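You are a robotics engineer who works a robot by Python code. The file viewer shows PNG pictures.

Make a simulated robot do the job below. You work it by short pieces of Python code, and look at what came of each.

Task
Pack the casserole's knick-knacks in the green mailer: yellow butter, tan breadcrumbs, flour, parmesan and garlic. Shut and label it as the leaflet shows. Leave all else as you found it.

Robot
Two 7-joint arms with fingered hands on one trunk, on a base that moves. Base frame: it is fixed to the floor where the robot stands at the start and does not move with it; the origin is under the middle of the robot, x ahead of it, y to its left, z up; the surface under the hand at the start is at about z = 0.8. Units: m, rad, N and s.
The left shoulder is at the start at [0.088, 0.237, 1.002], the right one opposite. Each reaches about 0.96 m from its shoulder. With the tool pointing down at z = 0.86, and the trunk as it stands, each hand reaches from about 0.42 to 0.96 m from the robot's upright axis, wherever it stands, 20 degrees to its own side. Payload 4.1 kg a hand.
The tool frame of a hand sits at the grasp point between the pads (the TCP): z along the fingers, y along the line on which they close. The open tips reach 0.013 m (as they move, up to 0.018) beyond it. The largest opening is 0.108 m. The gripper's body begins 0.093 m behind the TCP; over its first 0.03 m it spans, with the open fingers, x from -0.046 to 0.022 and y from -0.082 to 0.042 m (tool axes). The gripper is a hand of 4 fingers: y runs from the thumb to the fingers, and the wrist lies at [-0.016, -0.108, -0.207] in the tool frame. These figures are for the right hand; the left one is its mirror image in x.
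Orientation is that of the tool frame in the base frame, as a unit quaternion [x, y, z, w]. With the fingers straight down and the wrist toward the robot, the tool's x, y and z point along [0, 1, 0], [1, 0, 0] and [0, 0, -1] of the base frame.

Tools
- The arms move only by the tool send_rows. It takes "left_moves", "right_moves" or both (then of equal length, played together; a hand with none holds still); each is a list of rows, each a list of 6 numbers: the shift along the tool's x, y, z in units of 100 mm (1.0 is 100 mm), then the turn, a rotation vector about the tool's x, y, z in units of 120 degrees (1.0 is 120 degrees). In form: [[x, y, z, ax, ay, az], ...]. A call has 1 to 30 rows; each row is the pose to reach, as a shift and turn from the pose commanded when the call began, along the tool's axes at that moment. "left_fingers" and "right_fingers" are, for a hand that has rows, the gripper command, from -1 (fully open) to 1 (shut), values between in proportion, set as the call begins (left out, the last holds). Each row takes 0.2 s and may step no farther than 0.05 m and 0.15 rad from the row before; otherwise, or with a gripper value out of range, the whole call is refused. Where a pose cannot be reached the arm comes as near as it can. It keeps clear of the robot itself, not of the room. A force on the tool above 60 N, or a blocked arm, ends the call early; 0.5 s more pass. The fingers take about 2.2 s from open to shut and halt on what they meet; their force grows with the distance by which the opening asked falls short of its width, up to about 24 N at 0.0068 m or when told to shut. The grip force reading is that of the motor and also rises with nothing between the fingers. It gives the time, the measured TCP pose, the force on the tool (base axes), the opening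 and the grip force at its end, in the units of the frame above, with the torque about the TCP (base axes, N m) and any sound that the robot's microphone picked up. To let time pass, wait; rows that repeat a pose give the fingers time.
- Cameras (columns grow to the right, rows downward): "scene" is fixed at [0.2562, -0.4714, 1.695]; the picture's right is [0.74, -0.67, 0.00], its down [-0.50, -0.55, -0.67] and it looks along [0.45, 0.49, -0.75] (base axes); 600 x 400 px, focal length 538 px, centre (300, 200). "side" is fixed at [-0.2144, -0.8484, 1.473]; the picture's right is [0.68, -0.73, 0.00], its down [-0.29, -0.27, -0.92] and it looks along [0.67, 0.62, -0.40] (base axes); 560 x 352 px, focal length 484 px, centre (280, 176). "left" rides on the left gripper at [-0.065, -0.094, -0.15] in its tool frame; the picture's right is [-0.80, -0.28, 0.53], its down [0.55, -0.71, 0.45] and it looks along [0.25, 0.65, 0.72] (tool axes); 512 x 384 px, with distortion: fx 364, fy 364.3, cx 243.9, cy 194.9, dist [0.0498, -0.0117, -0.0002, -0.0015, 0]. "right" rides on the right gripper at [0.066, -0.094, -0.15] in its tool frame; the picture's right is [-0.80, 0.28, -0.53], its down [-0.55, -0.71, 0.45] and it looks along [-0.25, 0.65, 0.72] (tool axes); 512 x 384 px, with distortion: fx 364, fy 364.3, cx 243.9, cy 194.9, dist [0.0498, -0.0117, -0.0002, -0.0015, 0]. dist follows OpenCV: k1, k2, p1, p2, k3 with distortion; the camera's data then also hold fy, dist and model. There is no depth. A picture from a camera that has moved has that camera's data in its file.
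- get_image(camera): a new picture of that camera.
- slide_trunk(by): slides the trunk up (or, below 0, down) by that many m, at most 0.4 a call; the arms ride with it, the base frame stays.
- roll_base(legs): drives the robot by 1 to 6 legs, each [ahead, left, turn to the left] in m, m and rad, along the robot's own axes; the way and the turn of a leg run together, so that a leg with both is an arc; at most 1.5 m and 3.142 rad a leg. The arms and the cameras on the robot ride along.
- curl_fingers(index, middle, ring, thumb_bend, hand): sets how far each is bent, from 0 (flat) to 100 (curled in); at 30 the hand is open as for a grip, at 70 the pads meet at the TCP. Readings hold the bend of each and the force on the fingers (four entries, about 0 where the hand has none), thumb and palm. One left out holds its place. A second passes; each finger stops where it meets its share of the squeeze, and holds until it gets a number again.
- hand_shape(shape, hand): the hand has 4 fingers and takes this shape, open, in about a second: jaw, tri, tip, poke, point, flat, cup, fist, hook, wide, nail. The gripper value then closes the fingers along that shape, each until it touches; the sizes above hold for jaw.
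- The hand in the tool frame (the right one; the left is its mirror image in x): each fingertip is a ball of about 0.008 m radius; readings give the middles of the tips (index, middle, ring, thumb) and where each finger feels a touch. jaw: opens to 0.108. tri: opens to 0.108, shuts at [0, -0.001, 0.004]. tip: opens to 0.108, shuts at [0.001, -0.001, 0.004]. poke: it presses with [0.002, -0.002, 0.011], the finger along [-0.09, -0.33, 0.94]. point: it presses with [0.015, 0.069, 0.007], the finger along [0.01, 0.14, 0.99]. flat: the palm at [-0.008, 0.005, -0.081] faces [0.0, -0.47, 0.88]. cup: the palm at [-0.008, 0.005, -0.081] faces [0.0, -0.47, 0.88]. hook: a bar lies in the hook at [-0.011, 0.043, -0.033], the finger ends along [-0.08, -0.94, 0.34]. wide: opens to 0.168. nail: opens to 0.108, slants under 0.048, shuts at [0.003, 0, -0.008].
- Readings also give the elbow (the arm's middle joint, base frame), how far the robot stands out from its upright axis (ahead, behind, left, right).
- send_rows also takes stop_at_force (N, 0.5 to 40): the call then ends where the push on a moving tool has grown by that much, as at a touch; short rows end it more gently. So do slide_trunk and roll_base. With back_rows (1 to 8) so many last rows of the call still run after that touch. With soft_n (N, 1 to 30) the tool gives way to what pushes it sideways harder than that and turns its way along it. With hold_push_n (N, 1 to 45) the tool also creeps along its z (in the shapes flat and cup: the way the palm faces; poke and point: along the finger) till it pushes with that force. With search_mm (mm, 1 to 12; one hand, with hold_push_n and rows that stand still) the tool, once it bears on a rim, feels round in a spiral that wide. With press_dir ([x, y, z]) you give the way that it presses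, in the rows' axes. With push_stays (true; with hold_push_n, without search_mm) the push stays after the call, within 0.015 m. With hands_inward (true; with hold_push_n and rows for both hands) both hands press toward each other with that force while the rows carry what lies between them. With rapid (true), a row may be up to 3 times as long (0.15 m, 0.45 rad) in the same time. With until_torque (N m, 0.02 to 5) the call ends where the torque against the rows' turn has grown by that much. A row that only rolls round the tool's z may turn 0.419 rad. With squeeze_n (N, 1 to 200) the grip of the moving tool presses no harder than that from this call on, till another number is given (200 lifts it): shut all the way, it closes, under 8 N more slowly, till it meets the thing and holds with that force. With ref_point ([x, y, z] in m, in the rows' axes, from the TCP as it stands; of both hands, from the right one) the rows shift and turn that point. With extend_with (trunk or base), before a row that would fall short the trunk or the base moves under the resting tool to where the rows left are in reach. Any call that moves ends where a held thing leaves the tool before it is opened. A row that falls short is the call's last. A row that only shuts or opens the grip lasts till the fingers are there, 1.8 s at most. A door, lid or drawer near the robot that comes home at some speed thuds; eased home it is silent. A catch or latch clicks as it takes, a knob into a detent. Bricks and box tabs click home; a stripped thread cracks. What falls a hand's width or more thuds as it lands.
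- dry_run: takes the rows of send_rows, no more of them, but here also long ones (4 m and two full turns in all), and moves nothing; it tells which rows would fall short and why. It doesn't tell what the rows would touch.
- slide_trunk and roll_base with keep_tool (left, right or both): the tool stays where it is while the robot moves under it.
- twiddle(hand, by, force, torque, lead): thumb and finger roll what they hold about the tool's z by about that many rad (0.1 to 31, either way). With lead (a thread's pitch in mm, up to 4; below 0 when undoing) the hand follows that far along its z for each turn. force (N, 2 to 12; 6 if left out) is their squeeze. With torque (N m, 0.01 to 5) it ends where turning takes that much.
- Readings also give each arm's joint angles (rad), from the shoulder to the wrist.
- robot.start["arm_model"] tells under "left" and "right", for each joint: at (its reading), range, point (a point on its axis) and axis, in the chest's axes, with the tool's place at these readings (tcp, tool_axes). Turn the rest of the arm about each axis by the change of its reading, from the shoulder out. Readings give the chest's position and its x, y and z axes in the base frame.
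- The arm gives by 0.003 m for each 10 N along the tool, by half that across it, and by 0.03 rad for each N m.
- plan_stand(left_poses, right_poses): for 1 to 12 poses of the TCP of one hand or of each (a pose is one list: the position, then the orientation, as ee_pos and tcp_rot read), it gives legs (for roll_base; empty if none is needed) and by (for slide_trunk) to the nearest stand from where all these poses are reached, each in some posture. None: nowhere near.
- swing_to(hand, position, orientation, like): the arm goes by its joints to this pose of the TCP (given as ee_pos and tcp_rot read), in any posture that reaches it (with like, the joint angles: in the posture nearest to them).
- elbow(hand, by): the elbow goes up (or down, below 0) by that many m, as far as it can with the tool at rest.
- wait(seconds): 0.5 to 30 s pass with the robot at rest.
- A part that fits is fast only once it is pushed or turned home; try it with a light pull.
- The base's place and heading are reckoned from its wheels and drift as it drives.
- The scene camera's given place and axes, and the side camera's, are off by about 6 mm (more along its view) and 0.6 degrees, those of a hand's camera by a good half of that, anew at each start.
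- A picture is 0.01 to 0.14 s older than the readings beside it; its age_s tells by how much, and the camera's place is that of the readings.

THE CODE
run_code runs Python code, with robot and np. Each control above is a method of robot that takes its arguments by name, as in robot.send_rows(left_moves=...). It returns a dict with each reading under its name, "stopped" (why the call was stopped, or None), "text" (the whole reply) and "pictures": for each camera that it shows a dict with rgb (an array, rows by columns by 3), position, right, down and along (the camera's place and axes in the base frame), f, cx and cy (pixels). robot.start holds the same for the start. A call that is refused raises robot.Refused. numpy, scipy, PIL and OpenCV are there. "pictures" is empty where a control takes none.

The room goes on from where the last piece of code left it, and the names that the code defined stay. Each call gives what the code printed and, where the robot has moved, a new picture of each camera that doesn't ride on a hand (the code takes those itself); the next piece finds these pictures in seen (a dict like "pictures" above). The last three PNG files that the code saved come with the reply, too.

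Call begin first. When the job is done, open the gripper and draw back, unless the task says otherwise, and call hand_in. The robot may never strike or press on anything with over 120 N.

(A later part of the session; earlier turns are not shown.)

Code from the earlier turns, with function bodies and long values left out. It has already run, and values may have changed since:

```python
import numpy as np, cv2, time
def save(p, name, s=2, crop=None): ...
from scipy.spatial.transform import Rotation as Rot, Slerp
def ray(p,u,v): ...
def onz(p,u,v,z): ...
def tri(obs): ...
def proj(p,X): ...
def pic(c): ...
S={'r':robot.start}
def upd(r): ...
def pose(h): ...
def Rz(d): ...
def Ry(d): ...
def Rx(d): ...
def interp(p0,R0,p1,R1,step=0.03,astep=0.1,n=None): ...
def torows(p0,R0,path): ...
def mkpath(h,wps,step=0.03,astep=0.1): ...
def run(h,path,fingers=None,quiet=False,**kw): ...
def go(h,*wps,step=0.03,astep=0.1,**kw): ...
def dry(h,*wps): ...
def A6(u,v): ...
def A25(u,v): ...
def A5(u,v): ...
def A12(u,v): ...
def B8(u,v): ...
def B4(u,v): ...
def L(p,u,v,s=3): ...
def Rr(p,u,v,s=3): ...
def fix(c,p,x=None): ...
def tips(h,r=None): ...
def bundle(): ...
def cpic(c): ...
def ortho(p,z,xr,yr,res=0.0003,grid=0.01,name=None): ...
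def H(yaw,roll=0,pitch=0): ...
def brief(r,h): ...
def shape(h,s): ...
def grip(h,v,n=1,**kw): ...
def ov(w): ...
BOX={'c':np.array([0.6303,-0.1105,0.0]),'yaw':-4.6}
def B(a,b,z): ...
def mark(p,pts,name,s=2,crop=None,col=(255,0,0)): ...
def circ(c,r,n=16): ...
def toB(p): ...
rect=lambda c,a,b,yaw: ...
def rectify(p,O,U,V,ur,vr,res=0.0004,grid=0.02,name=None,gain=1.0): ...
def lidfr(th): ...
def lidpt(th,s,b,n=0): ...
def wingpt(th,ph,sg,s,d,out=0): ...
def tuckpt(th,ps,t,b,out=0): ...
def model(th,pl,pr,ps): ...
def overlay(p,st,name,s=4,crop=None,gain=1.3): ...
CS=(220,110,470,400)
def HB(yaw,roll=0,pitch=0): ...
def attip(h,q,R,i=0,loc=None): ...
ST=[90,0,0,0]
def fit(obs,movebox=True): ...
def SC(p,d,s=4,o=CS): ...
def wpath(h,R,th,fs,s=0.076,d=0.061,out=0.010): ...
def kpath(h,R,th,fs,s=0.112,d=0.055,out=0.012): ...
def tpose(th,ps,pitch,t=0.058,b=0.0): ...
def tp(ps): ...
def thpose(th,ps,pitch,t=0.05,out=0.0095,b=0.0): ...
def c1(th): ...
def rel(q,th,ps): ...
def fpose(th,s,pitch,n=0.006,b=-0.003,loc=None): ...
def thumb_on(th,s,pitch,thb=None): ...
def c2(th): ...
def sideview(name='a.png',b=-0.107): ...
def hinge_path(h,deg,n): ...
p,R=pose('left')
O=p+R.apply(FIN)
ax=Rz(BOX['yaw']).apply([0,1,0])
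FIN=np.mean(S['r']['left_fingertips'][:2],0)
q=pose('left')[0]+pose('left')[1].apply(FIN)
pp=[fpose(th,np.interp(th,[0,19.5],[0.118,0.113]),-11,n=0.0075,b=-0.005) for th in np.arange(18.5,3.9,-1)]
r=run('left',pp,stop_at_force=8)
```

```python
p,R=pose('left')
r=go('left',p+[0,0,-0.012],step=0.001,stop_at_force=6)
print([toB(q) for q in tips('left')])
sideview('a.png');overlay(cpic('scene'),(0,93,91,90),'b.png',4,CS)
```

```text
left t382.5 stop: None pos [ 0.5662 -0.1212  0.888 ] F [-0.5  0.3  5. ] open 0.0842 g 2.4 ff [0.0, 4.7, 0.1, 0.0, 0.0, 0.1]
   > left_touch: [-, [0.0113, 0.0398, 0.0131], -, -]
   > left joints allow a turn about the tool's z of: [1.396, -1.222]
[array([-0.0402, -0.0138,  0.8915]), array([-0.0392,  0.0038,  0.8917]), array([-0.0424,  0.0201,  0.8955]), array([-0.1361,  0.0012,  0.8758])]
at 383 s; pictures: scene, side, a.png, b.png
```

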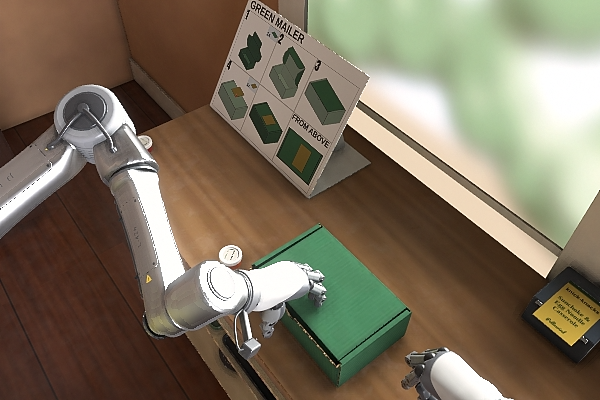

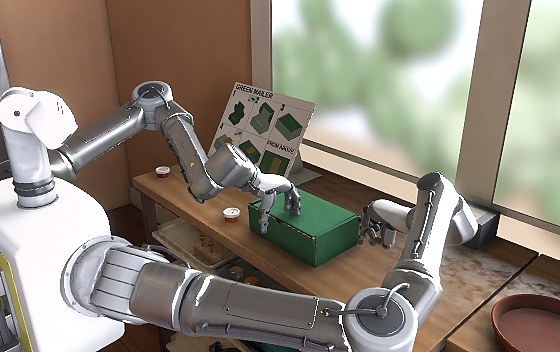

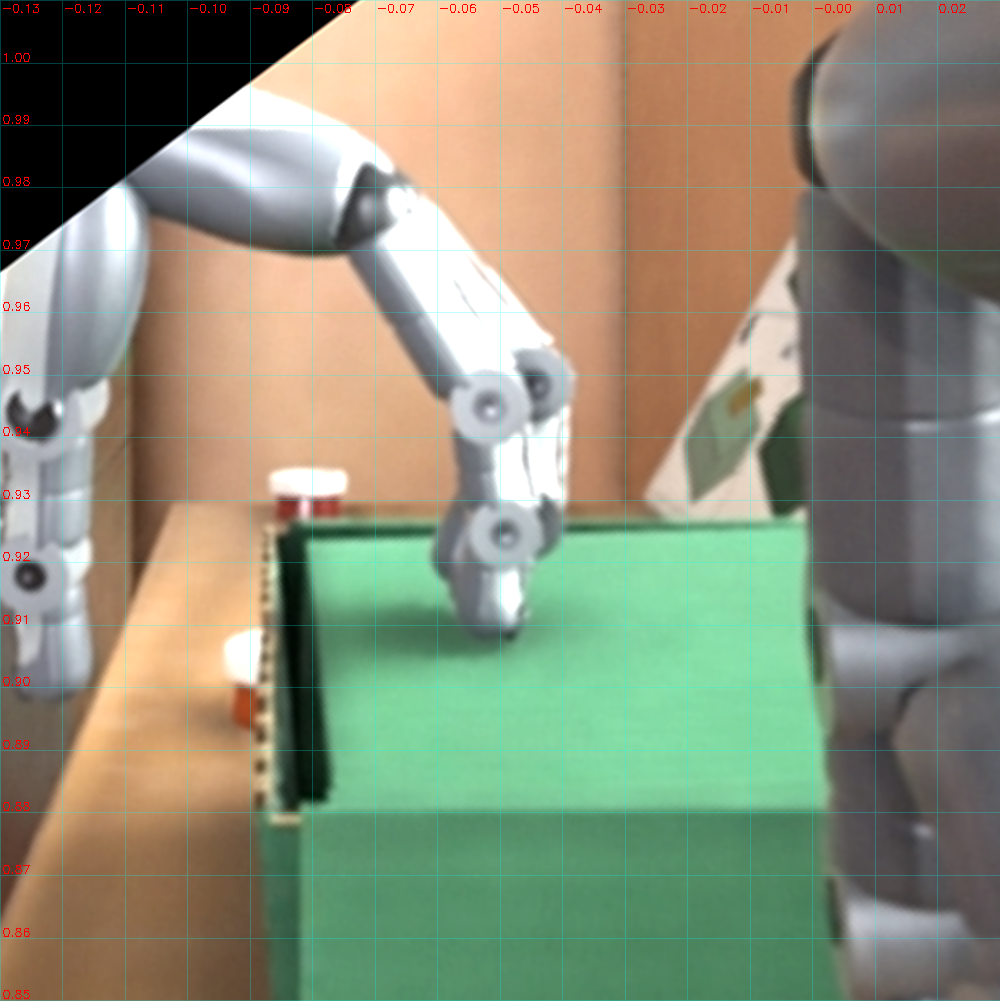

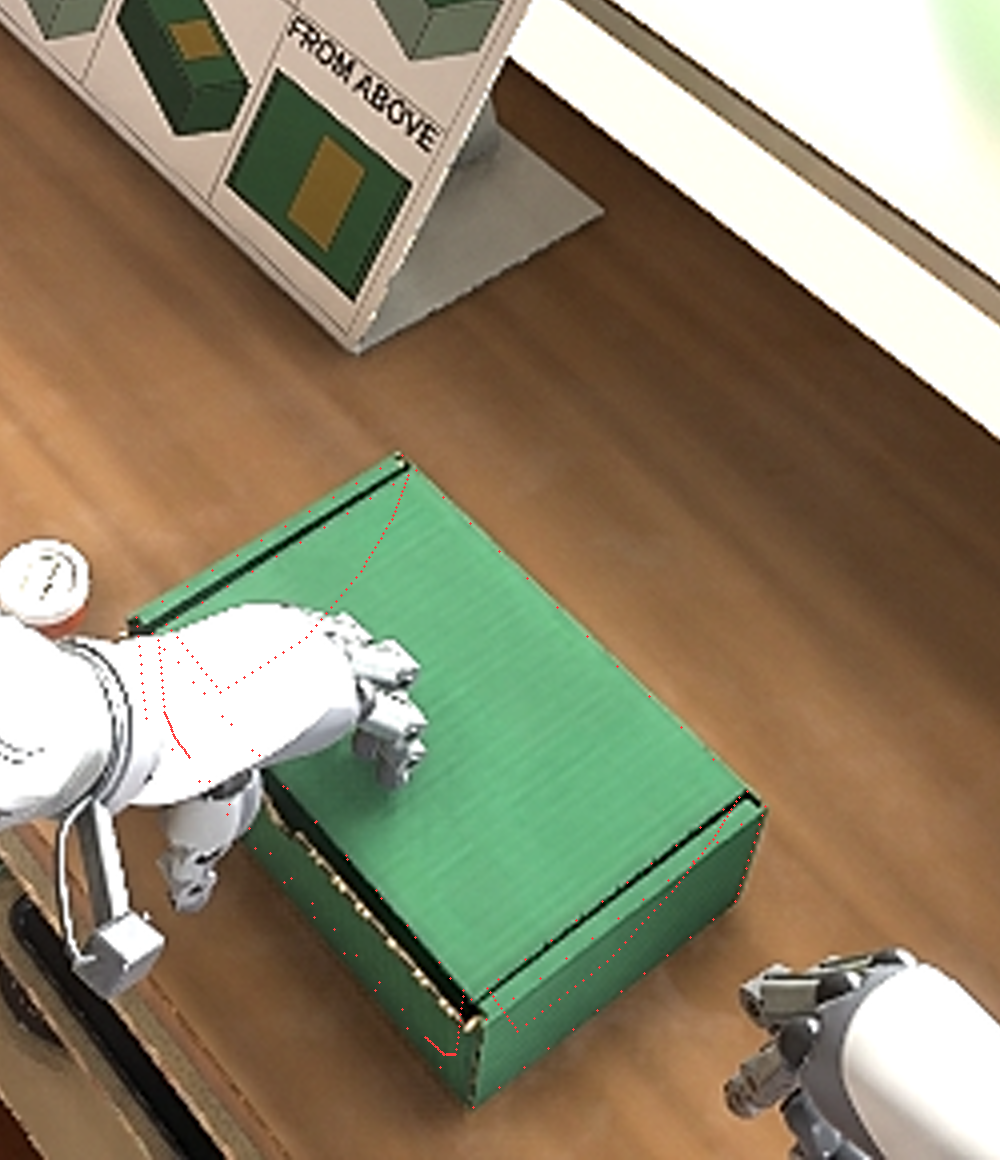

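```python
def pivot(h,loc,deg,n,dz=0):
    p,R=pose(h);O=p+R.apply(loc);ax=Rz(BOX['yaw']).apply([0,1,0]);pp=[]
    for k in range(1,n+1):
        Q=Rot.from_rotvec(ax*np.radians(deg)*k/n);pp.append((O+Q.apply(p-O)+[0,0,dz*k/n],Q*R))
    return pp
FIN=np.mean(S['r']['left_fingertips'][:2],0)
r=run('left',pivot('left',FIN,-17,8),stop_at_force=8,squeeze_n=12)
print([toB(q) for q in tips('left')])
r=upd(robot.curl_fingers(thumb_bend=50,hand='left'));brief(r,'left');print(toB(tips('left')[3]),r['left_bend'])
r=upd(robot.curl_fingers(thumb_bend=60,hand='left'));brief(r,'left');print(toB(tips('left')[3]),r['left_bend'])
sideview('a.png');overlay(cpic('scene'),(0,93,91,90),'b.png',4,CS)
```

```text
left t384.5 stop: None pos [ 0.5699 -0.1214  0.8745] F [-1.3  0.1  3. ] open 0.085 g 2.0 ff [0.0, 3.6, 0.1, 0.1, 0.0, 0.0]
   > left_touch: [-, [0.0085, 0.0394, 0.0129], -, -]
   > left joints allow a turn about the tool's z of: [2.793, -0.873]
[array([-0.0392, -0.0136,  0.8894]), array([-0.0392,  0.0043,  0.8893]), array([-0.0426,  0.0203,  0.8927]), array([-0.1277,  0.0017,  0.8452])]
left t385.6 stop: None pos [ 0.5699 -0.1214  0.8744] F [-2.1 -0.1  3.9] open 0.061 g 1.4 ff [0.0, 4.2, 0.0, 0.1, 0.0, 0.0]
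   > left_mean force: [-1.62, 0.08, 4.37]
   > left_touch: [-, [0.0091, 0.0394, 0.0123], -, -]
   > right_mean force: [0.12, -0.23, -0.06]
[-0.106 -0.003  0.855] [46.0, 46.0, 47.0, 50.0]
left t386.5 stop: None pos [ 0.5697 -0.1214  0.8742] F [-2.2 -0.3  3.9] open 0.0476 g 2.4 ff [0.0, 3.7, 0.0, 0.0, 1.6, 0.0]
   > left_mean force: [-1.2, 0.43, 3.92]
   > left_touch: [-, [0.0091, 0.0401, 0.0129], -, [0.0011, -0.015, 0.0069]]
   > right_mean force: [0.02, 0.21, 0.06]
[-0.0943 -0.0043  0.8608] [46.0, 46.0, 47.0, 60.0]
at 387 s; pictures: scene, side, a.png, b.png
```

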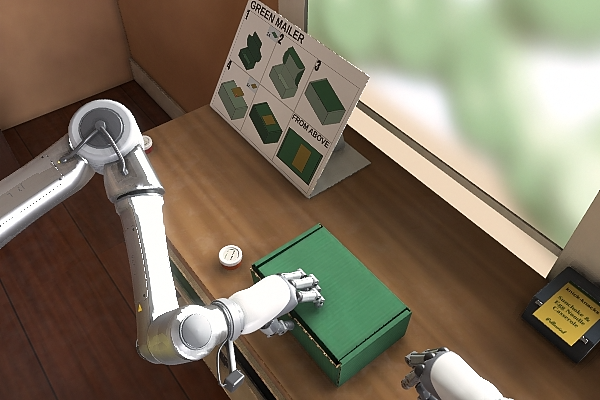

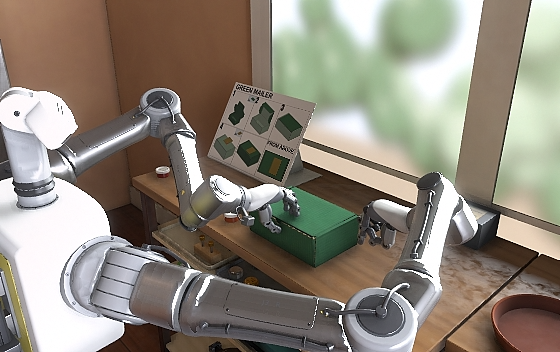

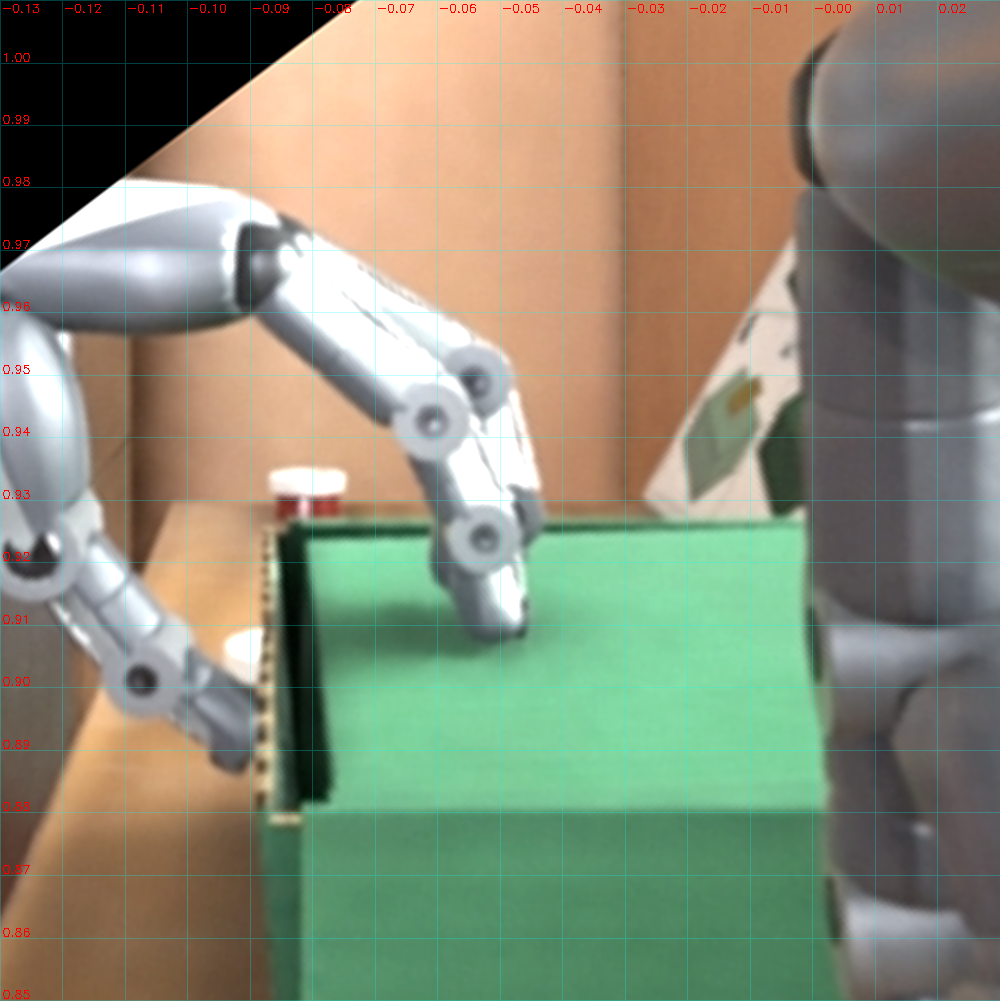

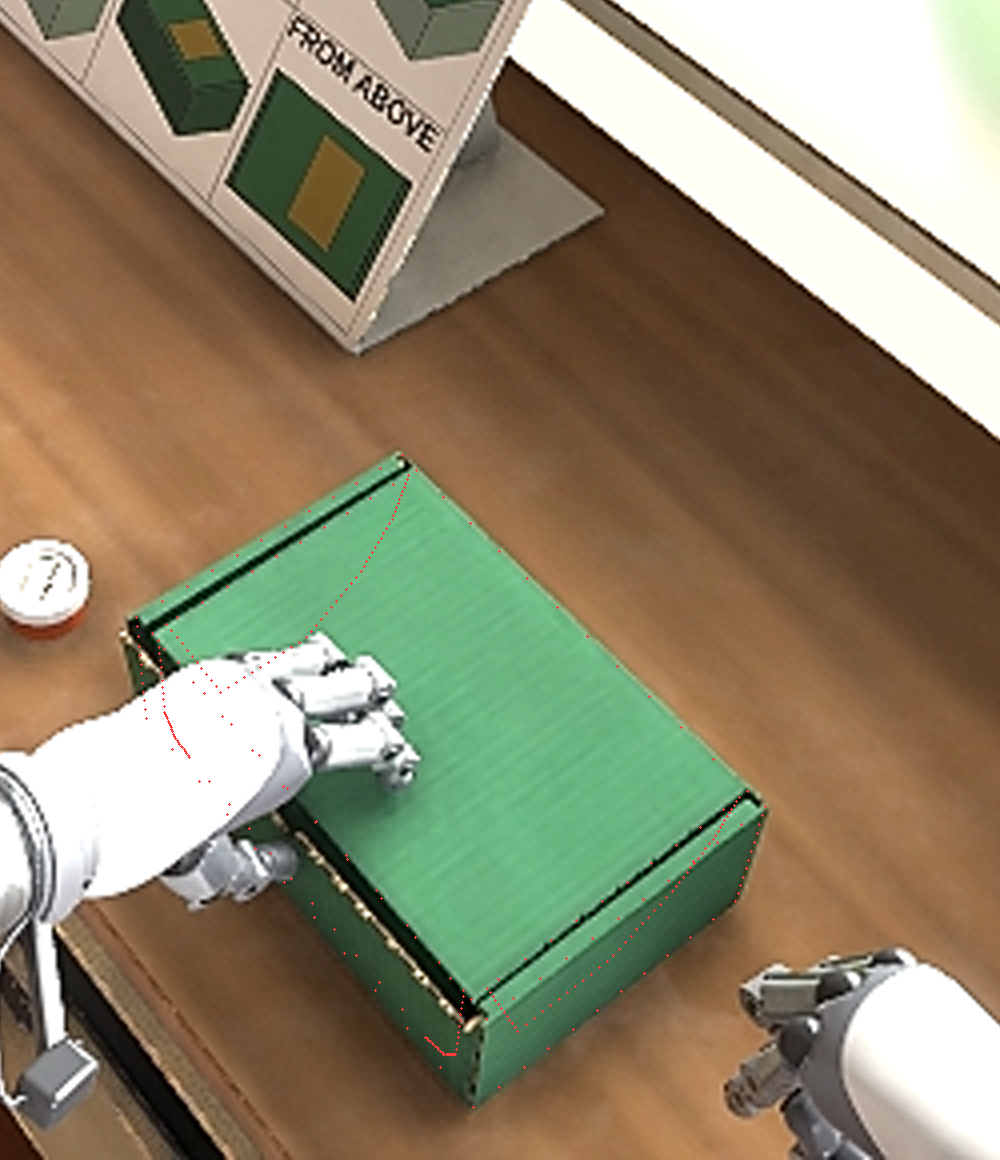

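```python
for k in range(3):
    r=upd(robot.curl_fingers(thumb_bend=70,hand='left'));brief(r,'left');print(toB(tips('left')[3]),r['left_bend'])
sideview('a.png');overlay(cpic('scene'),(0,93,91,90),'b.png',4,CS)
```

```text
left t387.4 stop: None pos [ 0.5699 -0.1224  0.8754] F [-1.7  0.3  3.3] open 0.0447 g 2.9 ff [0.0, 3.0, 0.0, 0.1, 3.1, 0.0]
   > left_mean force: [-2.07, 0.14, 2.72]
   > left_touch: [-, [0.0086, 0.0418, 0.0134], -, [0.0013, -0.0121, 0.0073]]
   > right_mean force: [0.04, -0.07, -0.31]
[-0.0914 -0.0062  0.8631] [46.0, 44.0, 47.0, 65.0]
left t388.3 stop: None pos [ 0.5704 -0.1223  0.875 ] F [-1.2  0.2  1. ] open 0.0397 g 3.8 ff [0.1, 4.0, 0.1, 0.1, 3.2, 0.0]
   > left_mean force: [-1.98, -0.19, 1.89]
   > left_touch: [-, [0.0087, 0.0435, 0.0144], -, [-0.0004, -0.0064, 0.0065]]
   > right_mean force: [0.07, 0.2, -0.13]
[-0.086  -0.007   0.8652] [46.0, 43.0, 47.0, 68.0]
left t389.3 stop: None pos [ 0.5701 -0.121   0.8751] F [-0.9  0.1  2.5] open 0.0308 g 2.5 ff [0.0, 3.7, 0.0, 0.0, 2.1, 0.0]
   > left_mean force: [-1.27, -0.2, 1.9]
   > left_touch: [-, [0.009, 0.0421, 0.0142], -, [-0.0018, 0.0011, 0.005]]
   > right_mean force: [0.31, -0.27, -0.16]
[-0.0799 -0.0069  0.8712] [46.0, 44.0, 47.0, 75.0]
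at 389 s; pictures: scene, side, a.png, b.png
```

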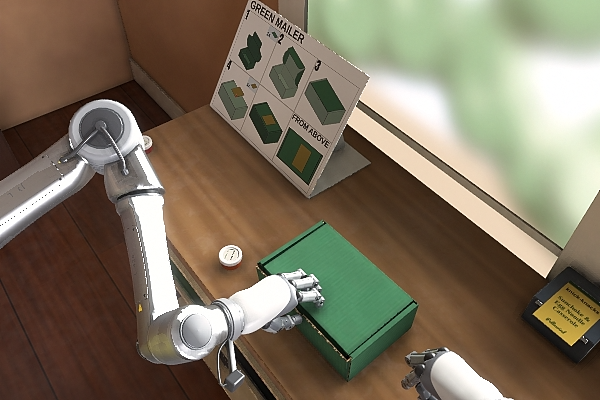

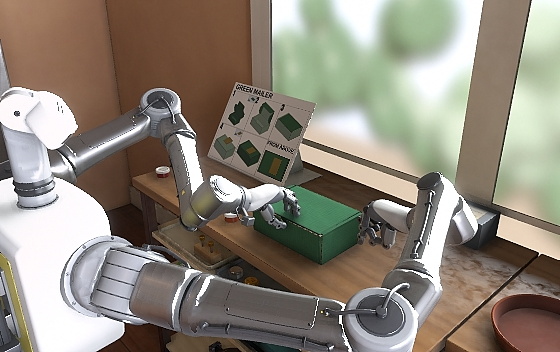

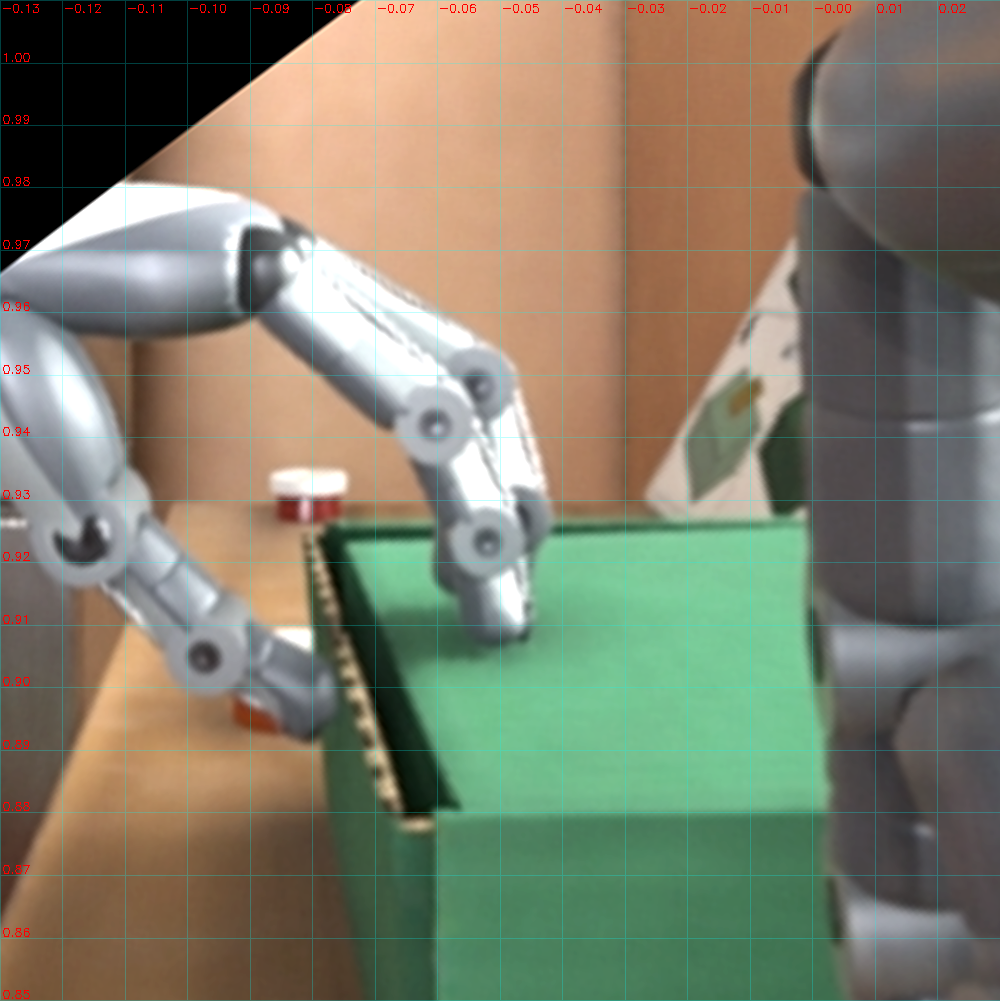

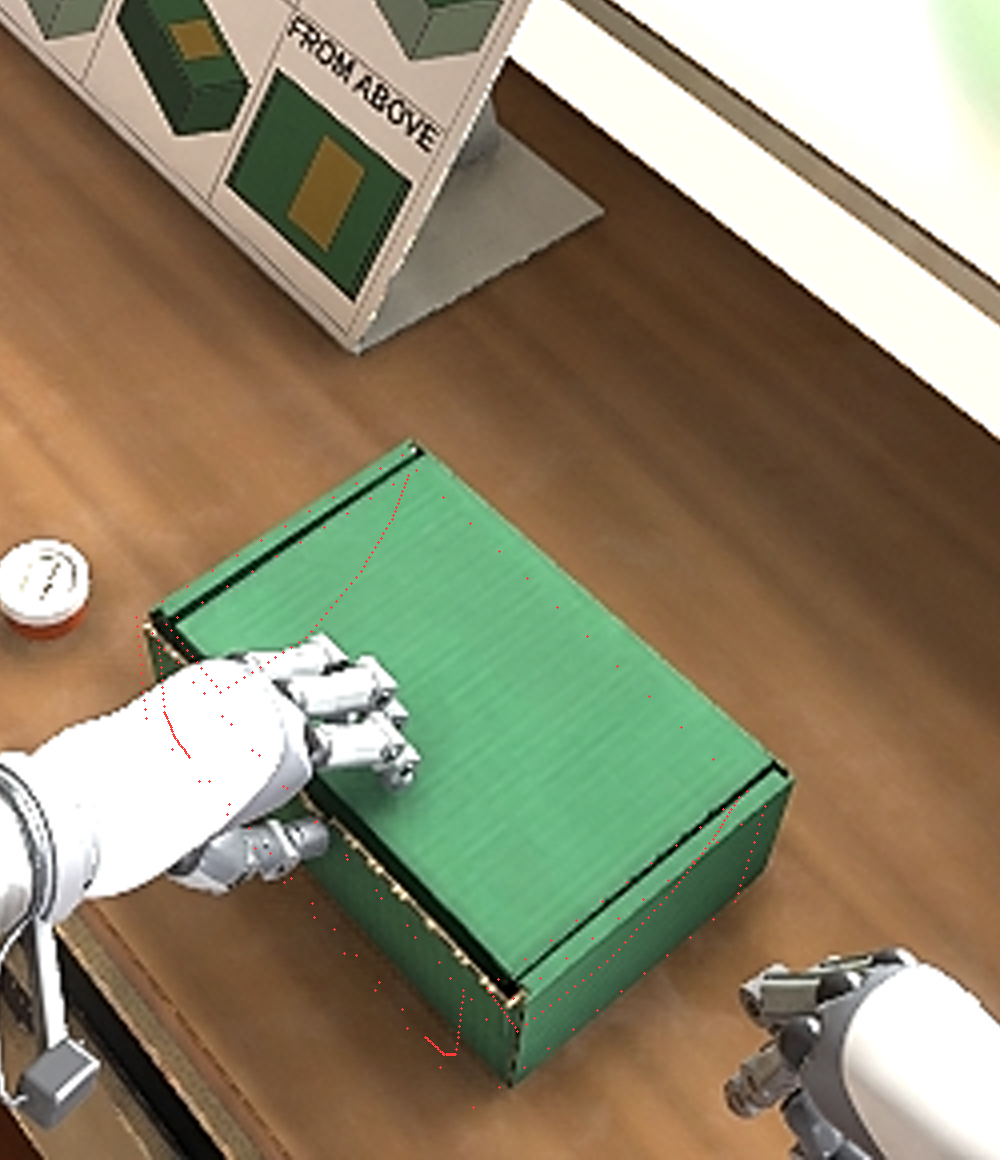

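```python
r=upd(robot.curl_fingers(thumb_bend=45,hand='left'))
p,R=pose('left')
r=go('left',p+[0,0,0.015],step=0.002)
r=upd(robot.wait(seconds=2));brief(r,'left')
s_=cpic('scene');sideview('a.png');overlay(s_,(0,93,91,90),'b.png',4,CS)
```

```text
left t392.5 stop: None pos [ 0.5707 -0.1216  0.8903] F [-0.3  0.9 -0.1] open 0.068 g 0.0 ff [0.1, 0.1, 0.0, 0.1, 0.0, 0.1]
   > left joints allow a turn about the tool's z of: [2.793, -0.873]
left t394.5 stop: None pos [ 0.5703 -0.1212  0.8903] F [-0.5  0.5 -0.2] open 0.068 g 0.0 ff [0.1, 0.0, 0.0, 0.1, 0.1, 0.1]
   > left_mean force: [0.17, 0.09, -0.02]
   > right_mean force: [-0.1, 0.21, 0.07]
at 394 s; pictures: scene, side, a.png, b.png
```

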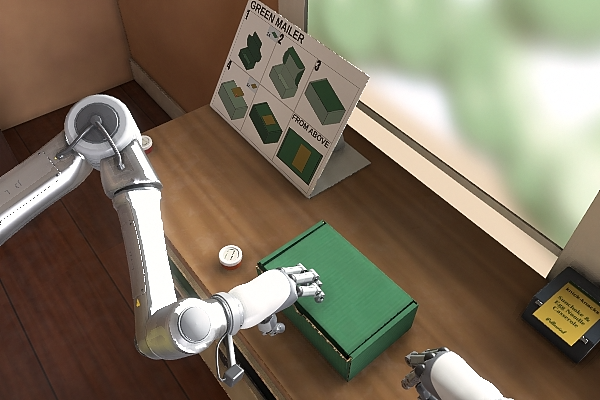

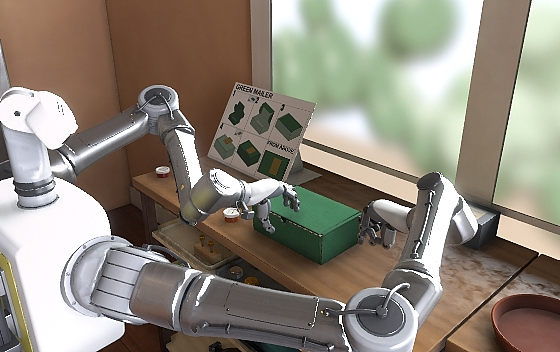

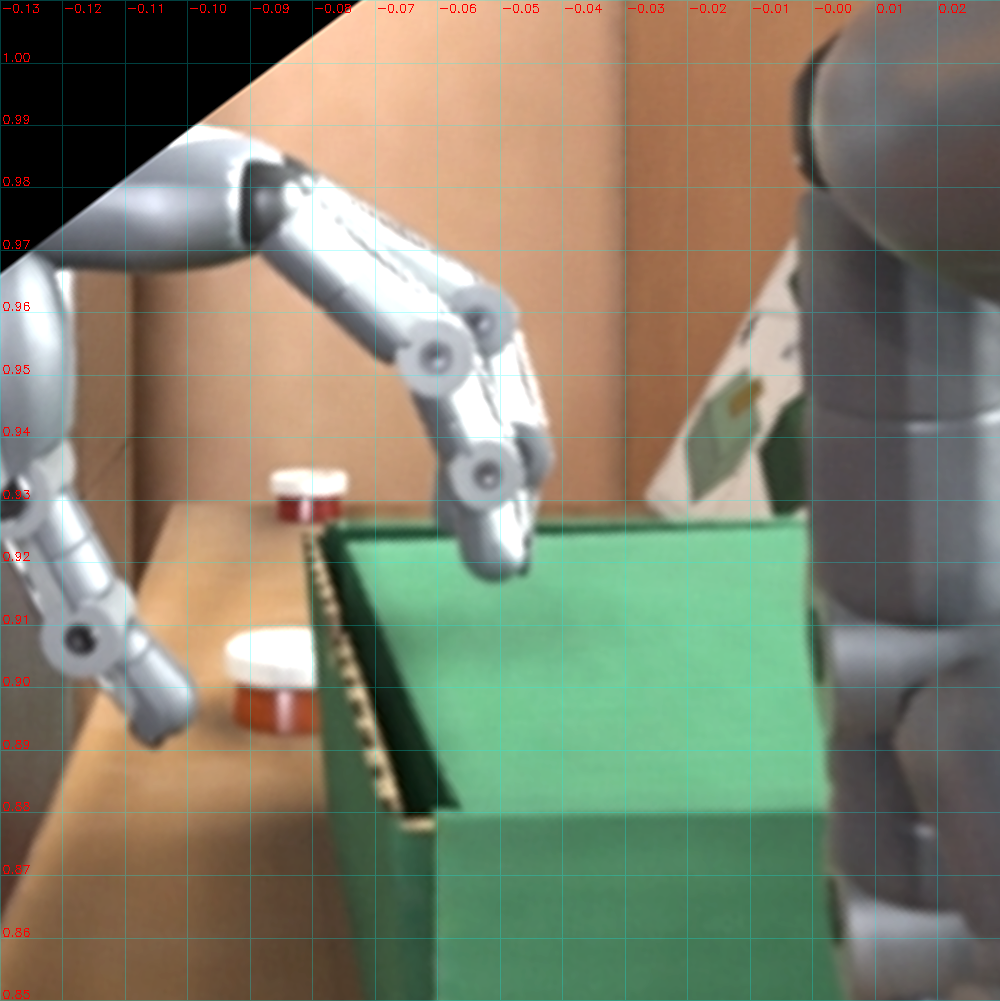

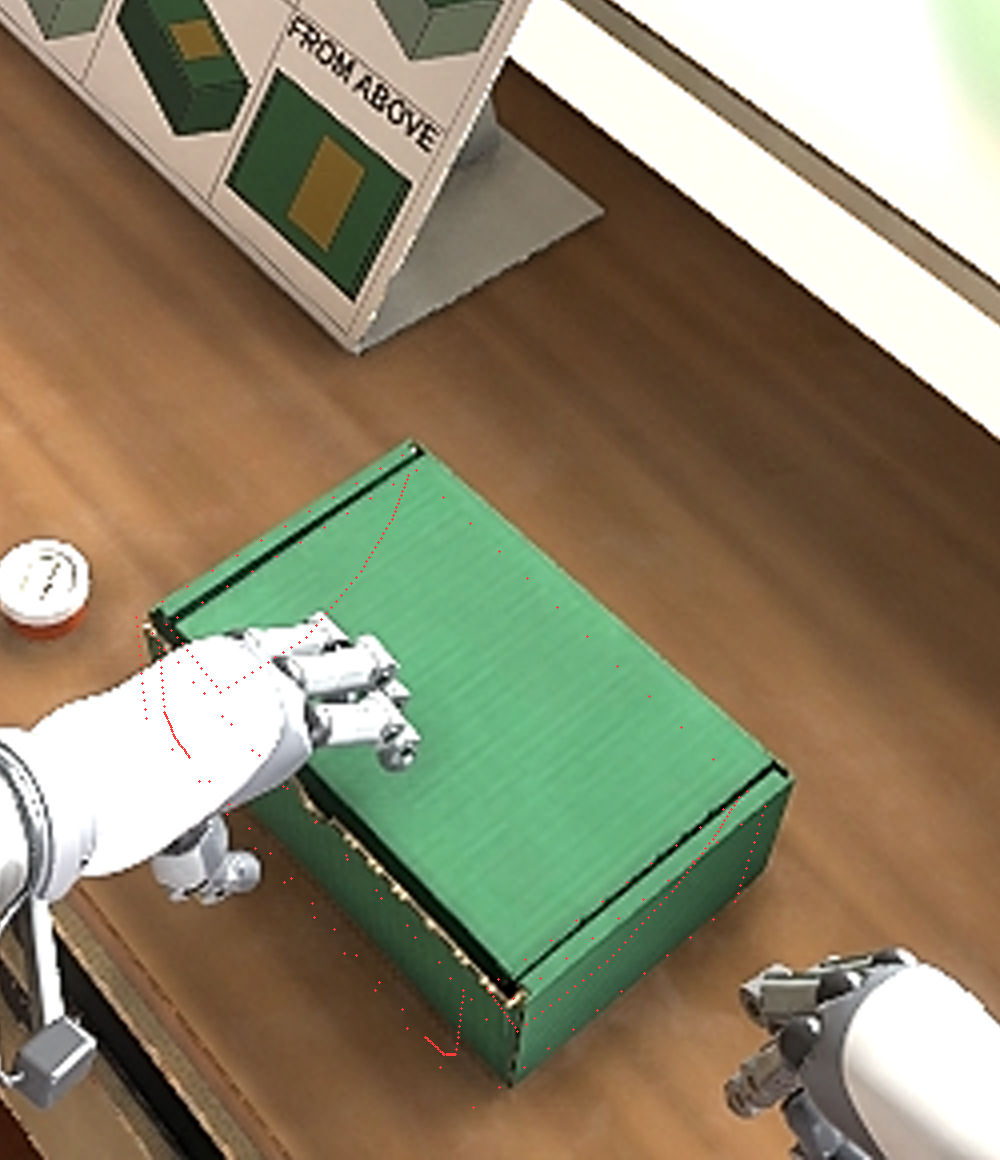

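```python
r=robot.wait(seconds=0.5); upd(r)
print(r['text'])
ps=cpic('scene'); pd=cpic('side'); pr=cpic('right'); pl=cpic('left')
save(ps,'a.png',2); save(pd,'b.png',2); save(pr,'c.png',2)
import inspect
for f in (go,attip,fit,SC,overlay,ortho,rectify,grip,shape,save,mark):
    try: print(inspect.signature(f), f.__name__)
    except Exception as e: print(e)
```

```text
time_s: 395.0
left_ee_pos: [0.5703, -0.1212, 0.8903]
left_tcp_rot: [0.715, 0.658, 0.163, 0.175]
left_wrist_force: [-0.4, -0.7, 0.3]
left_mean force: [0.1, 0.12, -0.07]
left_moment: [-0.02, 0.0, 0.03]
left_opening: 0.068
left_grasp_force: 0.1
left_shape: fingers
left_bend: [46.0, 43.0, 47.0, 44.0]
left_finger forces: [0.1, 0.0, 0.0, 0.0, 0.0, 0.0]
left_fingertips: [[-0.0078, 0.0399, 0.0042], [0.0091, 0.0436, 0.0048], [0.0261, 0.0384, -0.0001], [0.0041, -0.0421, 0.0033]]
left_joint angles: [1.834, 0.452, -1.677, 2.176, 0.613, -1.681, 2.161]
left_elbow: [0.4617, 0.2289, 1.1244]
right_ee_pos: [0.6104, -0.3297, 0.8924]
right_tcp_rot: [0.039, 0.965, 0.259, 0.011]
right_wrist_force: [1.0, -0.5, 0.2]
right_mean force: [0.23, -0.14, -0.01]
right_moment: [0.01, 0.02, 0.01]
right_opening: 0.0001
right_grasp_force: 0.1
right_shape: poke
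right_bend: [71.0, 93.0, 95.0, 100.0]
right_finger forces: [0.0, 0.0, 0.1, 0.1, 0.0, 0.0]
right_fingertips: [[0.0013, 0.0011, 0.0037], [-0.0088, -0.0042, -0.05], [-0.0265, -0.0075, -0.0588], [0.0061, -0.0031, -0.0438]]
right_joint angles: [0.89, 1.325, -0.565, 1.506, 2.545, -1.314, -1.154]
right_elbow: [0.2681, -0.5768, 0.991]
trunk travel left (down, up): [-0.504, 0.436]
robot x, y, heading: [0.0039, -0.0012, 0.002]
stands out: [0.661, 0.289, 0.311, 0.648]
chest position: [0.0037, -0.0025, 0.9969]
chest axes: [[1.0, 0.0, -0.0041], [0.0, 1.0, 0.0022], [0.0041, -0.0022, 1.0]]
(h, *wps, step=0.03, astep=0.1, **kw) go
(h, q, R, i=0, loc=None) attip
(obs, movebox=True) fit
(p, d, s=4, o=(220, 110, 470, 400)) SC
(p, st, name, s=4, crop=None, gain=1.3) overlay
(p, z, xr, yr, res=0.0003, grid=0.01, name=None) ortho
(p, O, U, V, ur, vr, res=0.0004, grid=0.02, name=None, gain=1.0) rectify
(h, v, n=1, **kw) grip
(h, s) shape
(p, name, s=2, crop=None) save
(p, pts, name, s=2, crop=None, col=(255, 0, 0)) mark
at 395 s; pictures: scene, side, a.png, b.png, c.png
```

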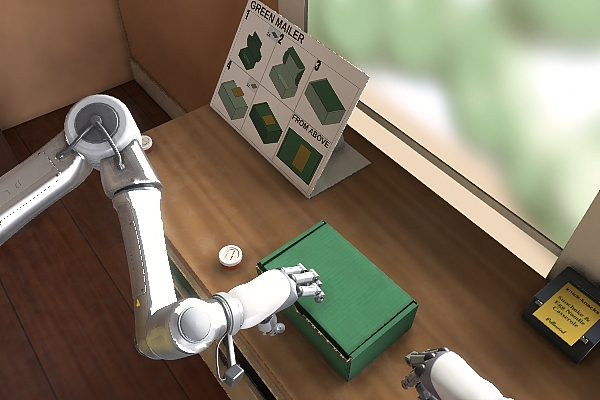

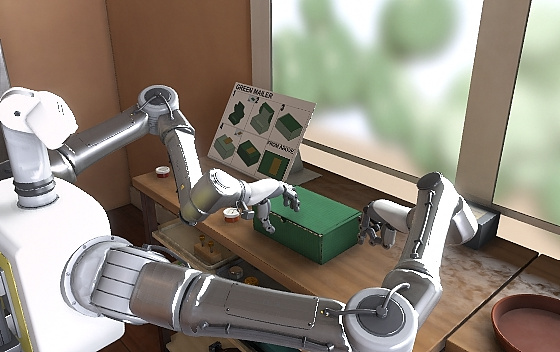

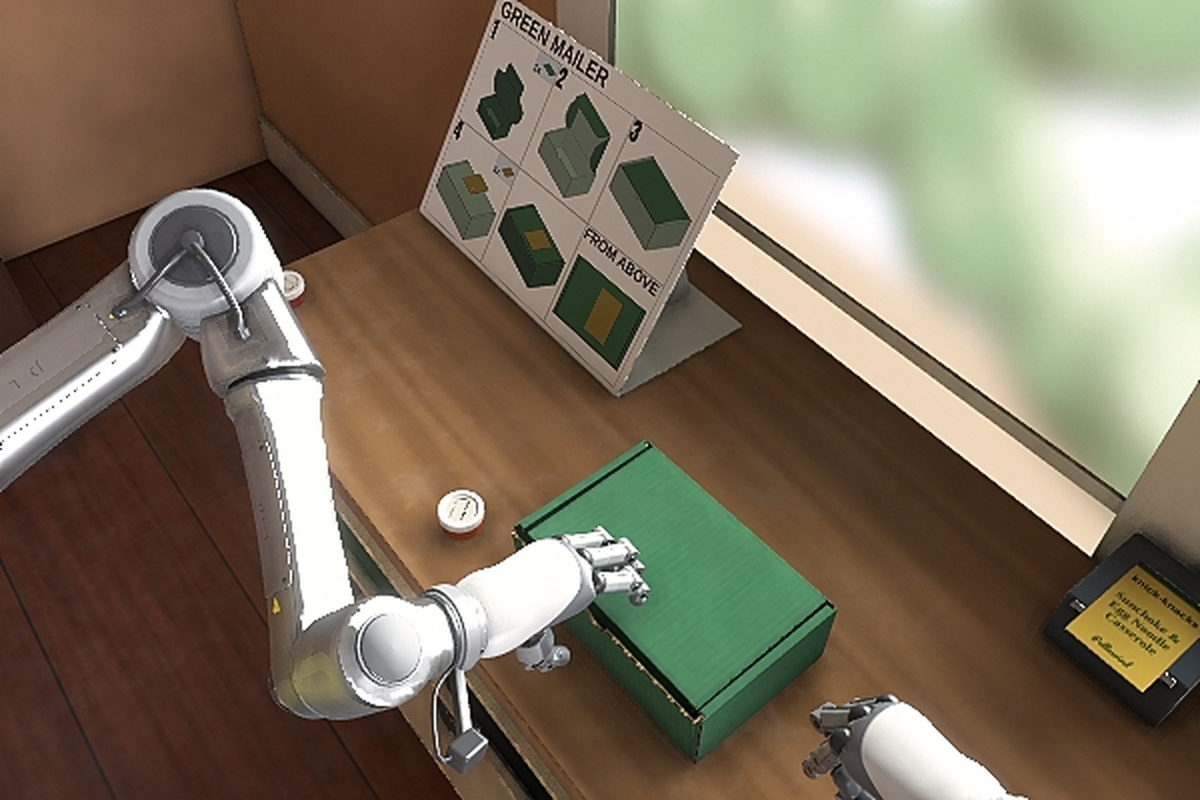

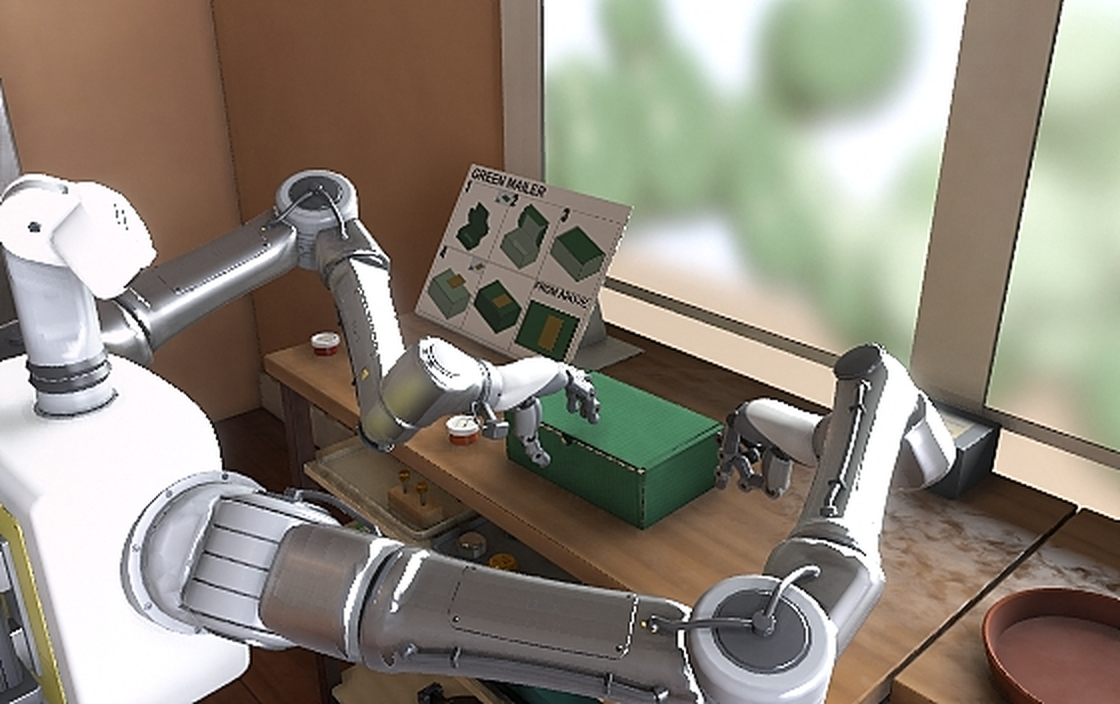

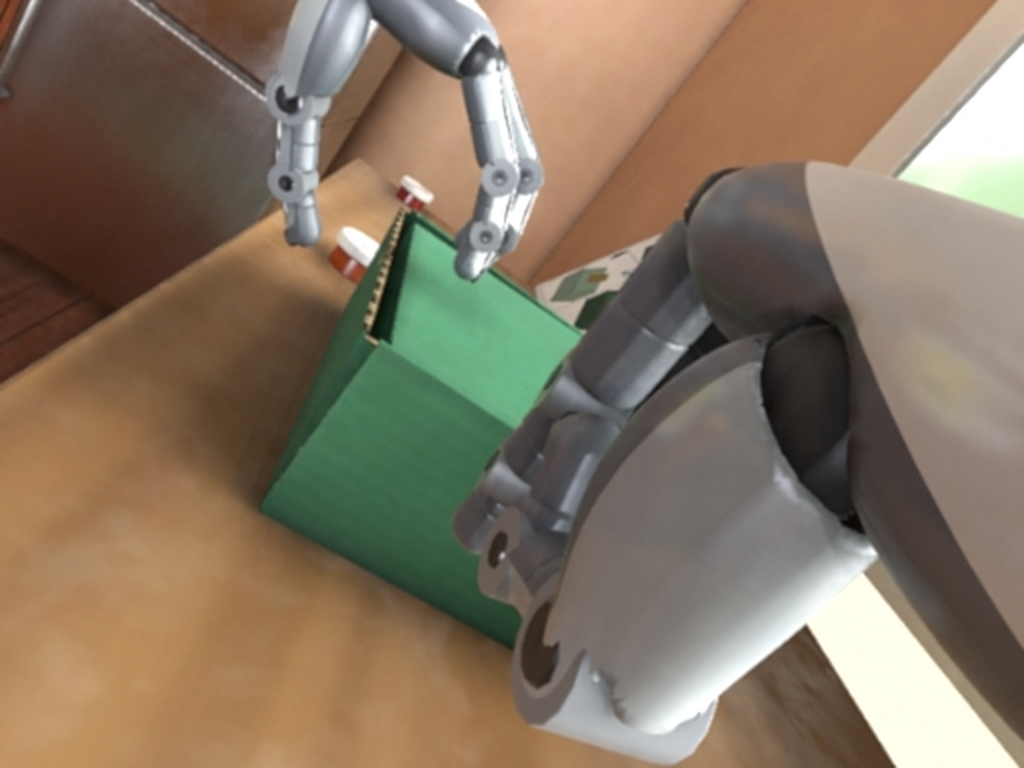

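```python
ST[:]=[0,93,91,90]
print(BOX)
o=SC(ps,dict(FRt=(524,996),FRb=(513,1086),BRt=(793,776),BRb=(768,872),BLt=(411,439),FLt=(150,612)),s=4,o=CS)
print(fit(o,movebox=True)); print(BOX,ST)
save(ps,'a.png',5,(235,195,435,400))
overlay(ps,ST,'b.png',4,CS)
save(pr,'c.png',5,(110,80,310,280))
```

```text
{'c': array([ 0.6466, -0.122 ,  0.    ]), 'yaw': np.float64(-4.703155280076009)}
box [ 0.6607 -0.1226 -2.2099] angles [ 0. 93. 91. 90.] res [ 1.   0.1 -0.1 -0.2 -0.6 -0.1 -2.2  0.1  0.2  0.7  1.5 -0.1]
None
{'c': array([ 0.6607, -0.1226,  0.    ]), 'yaw': np.float64(-2.2099167202276626)} [np.float64(0.0), np.float64(93.0), np.float64(91.0), np.float64(90.0)]
at 395 s; pictures: a.png, b.png, c.png
```

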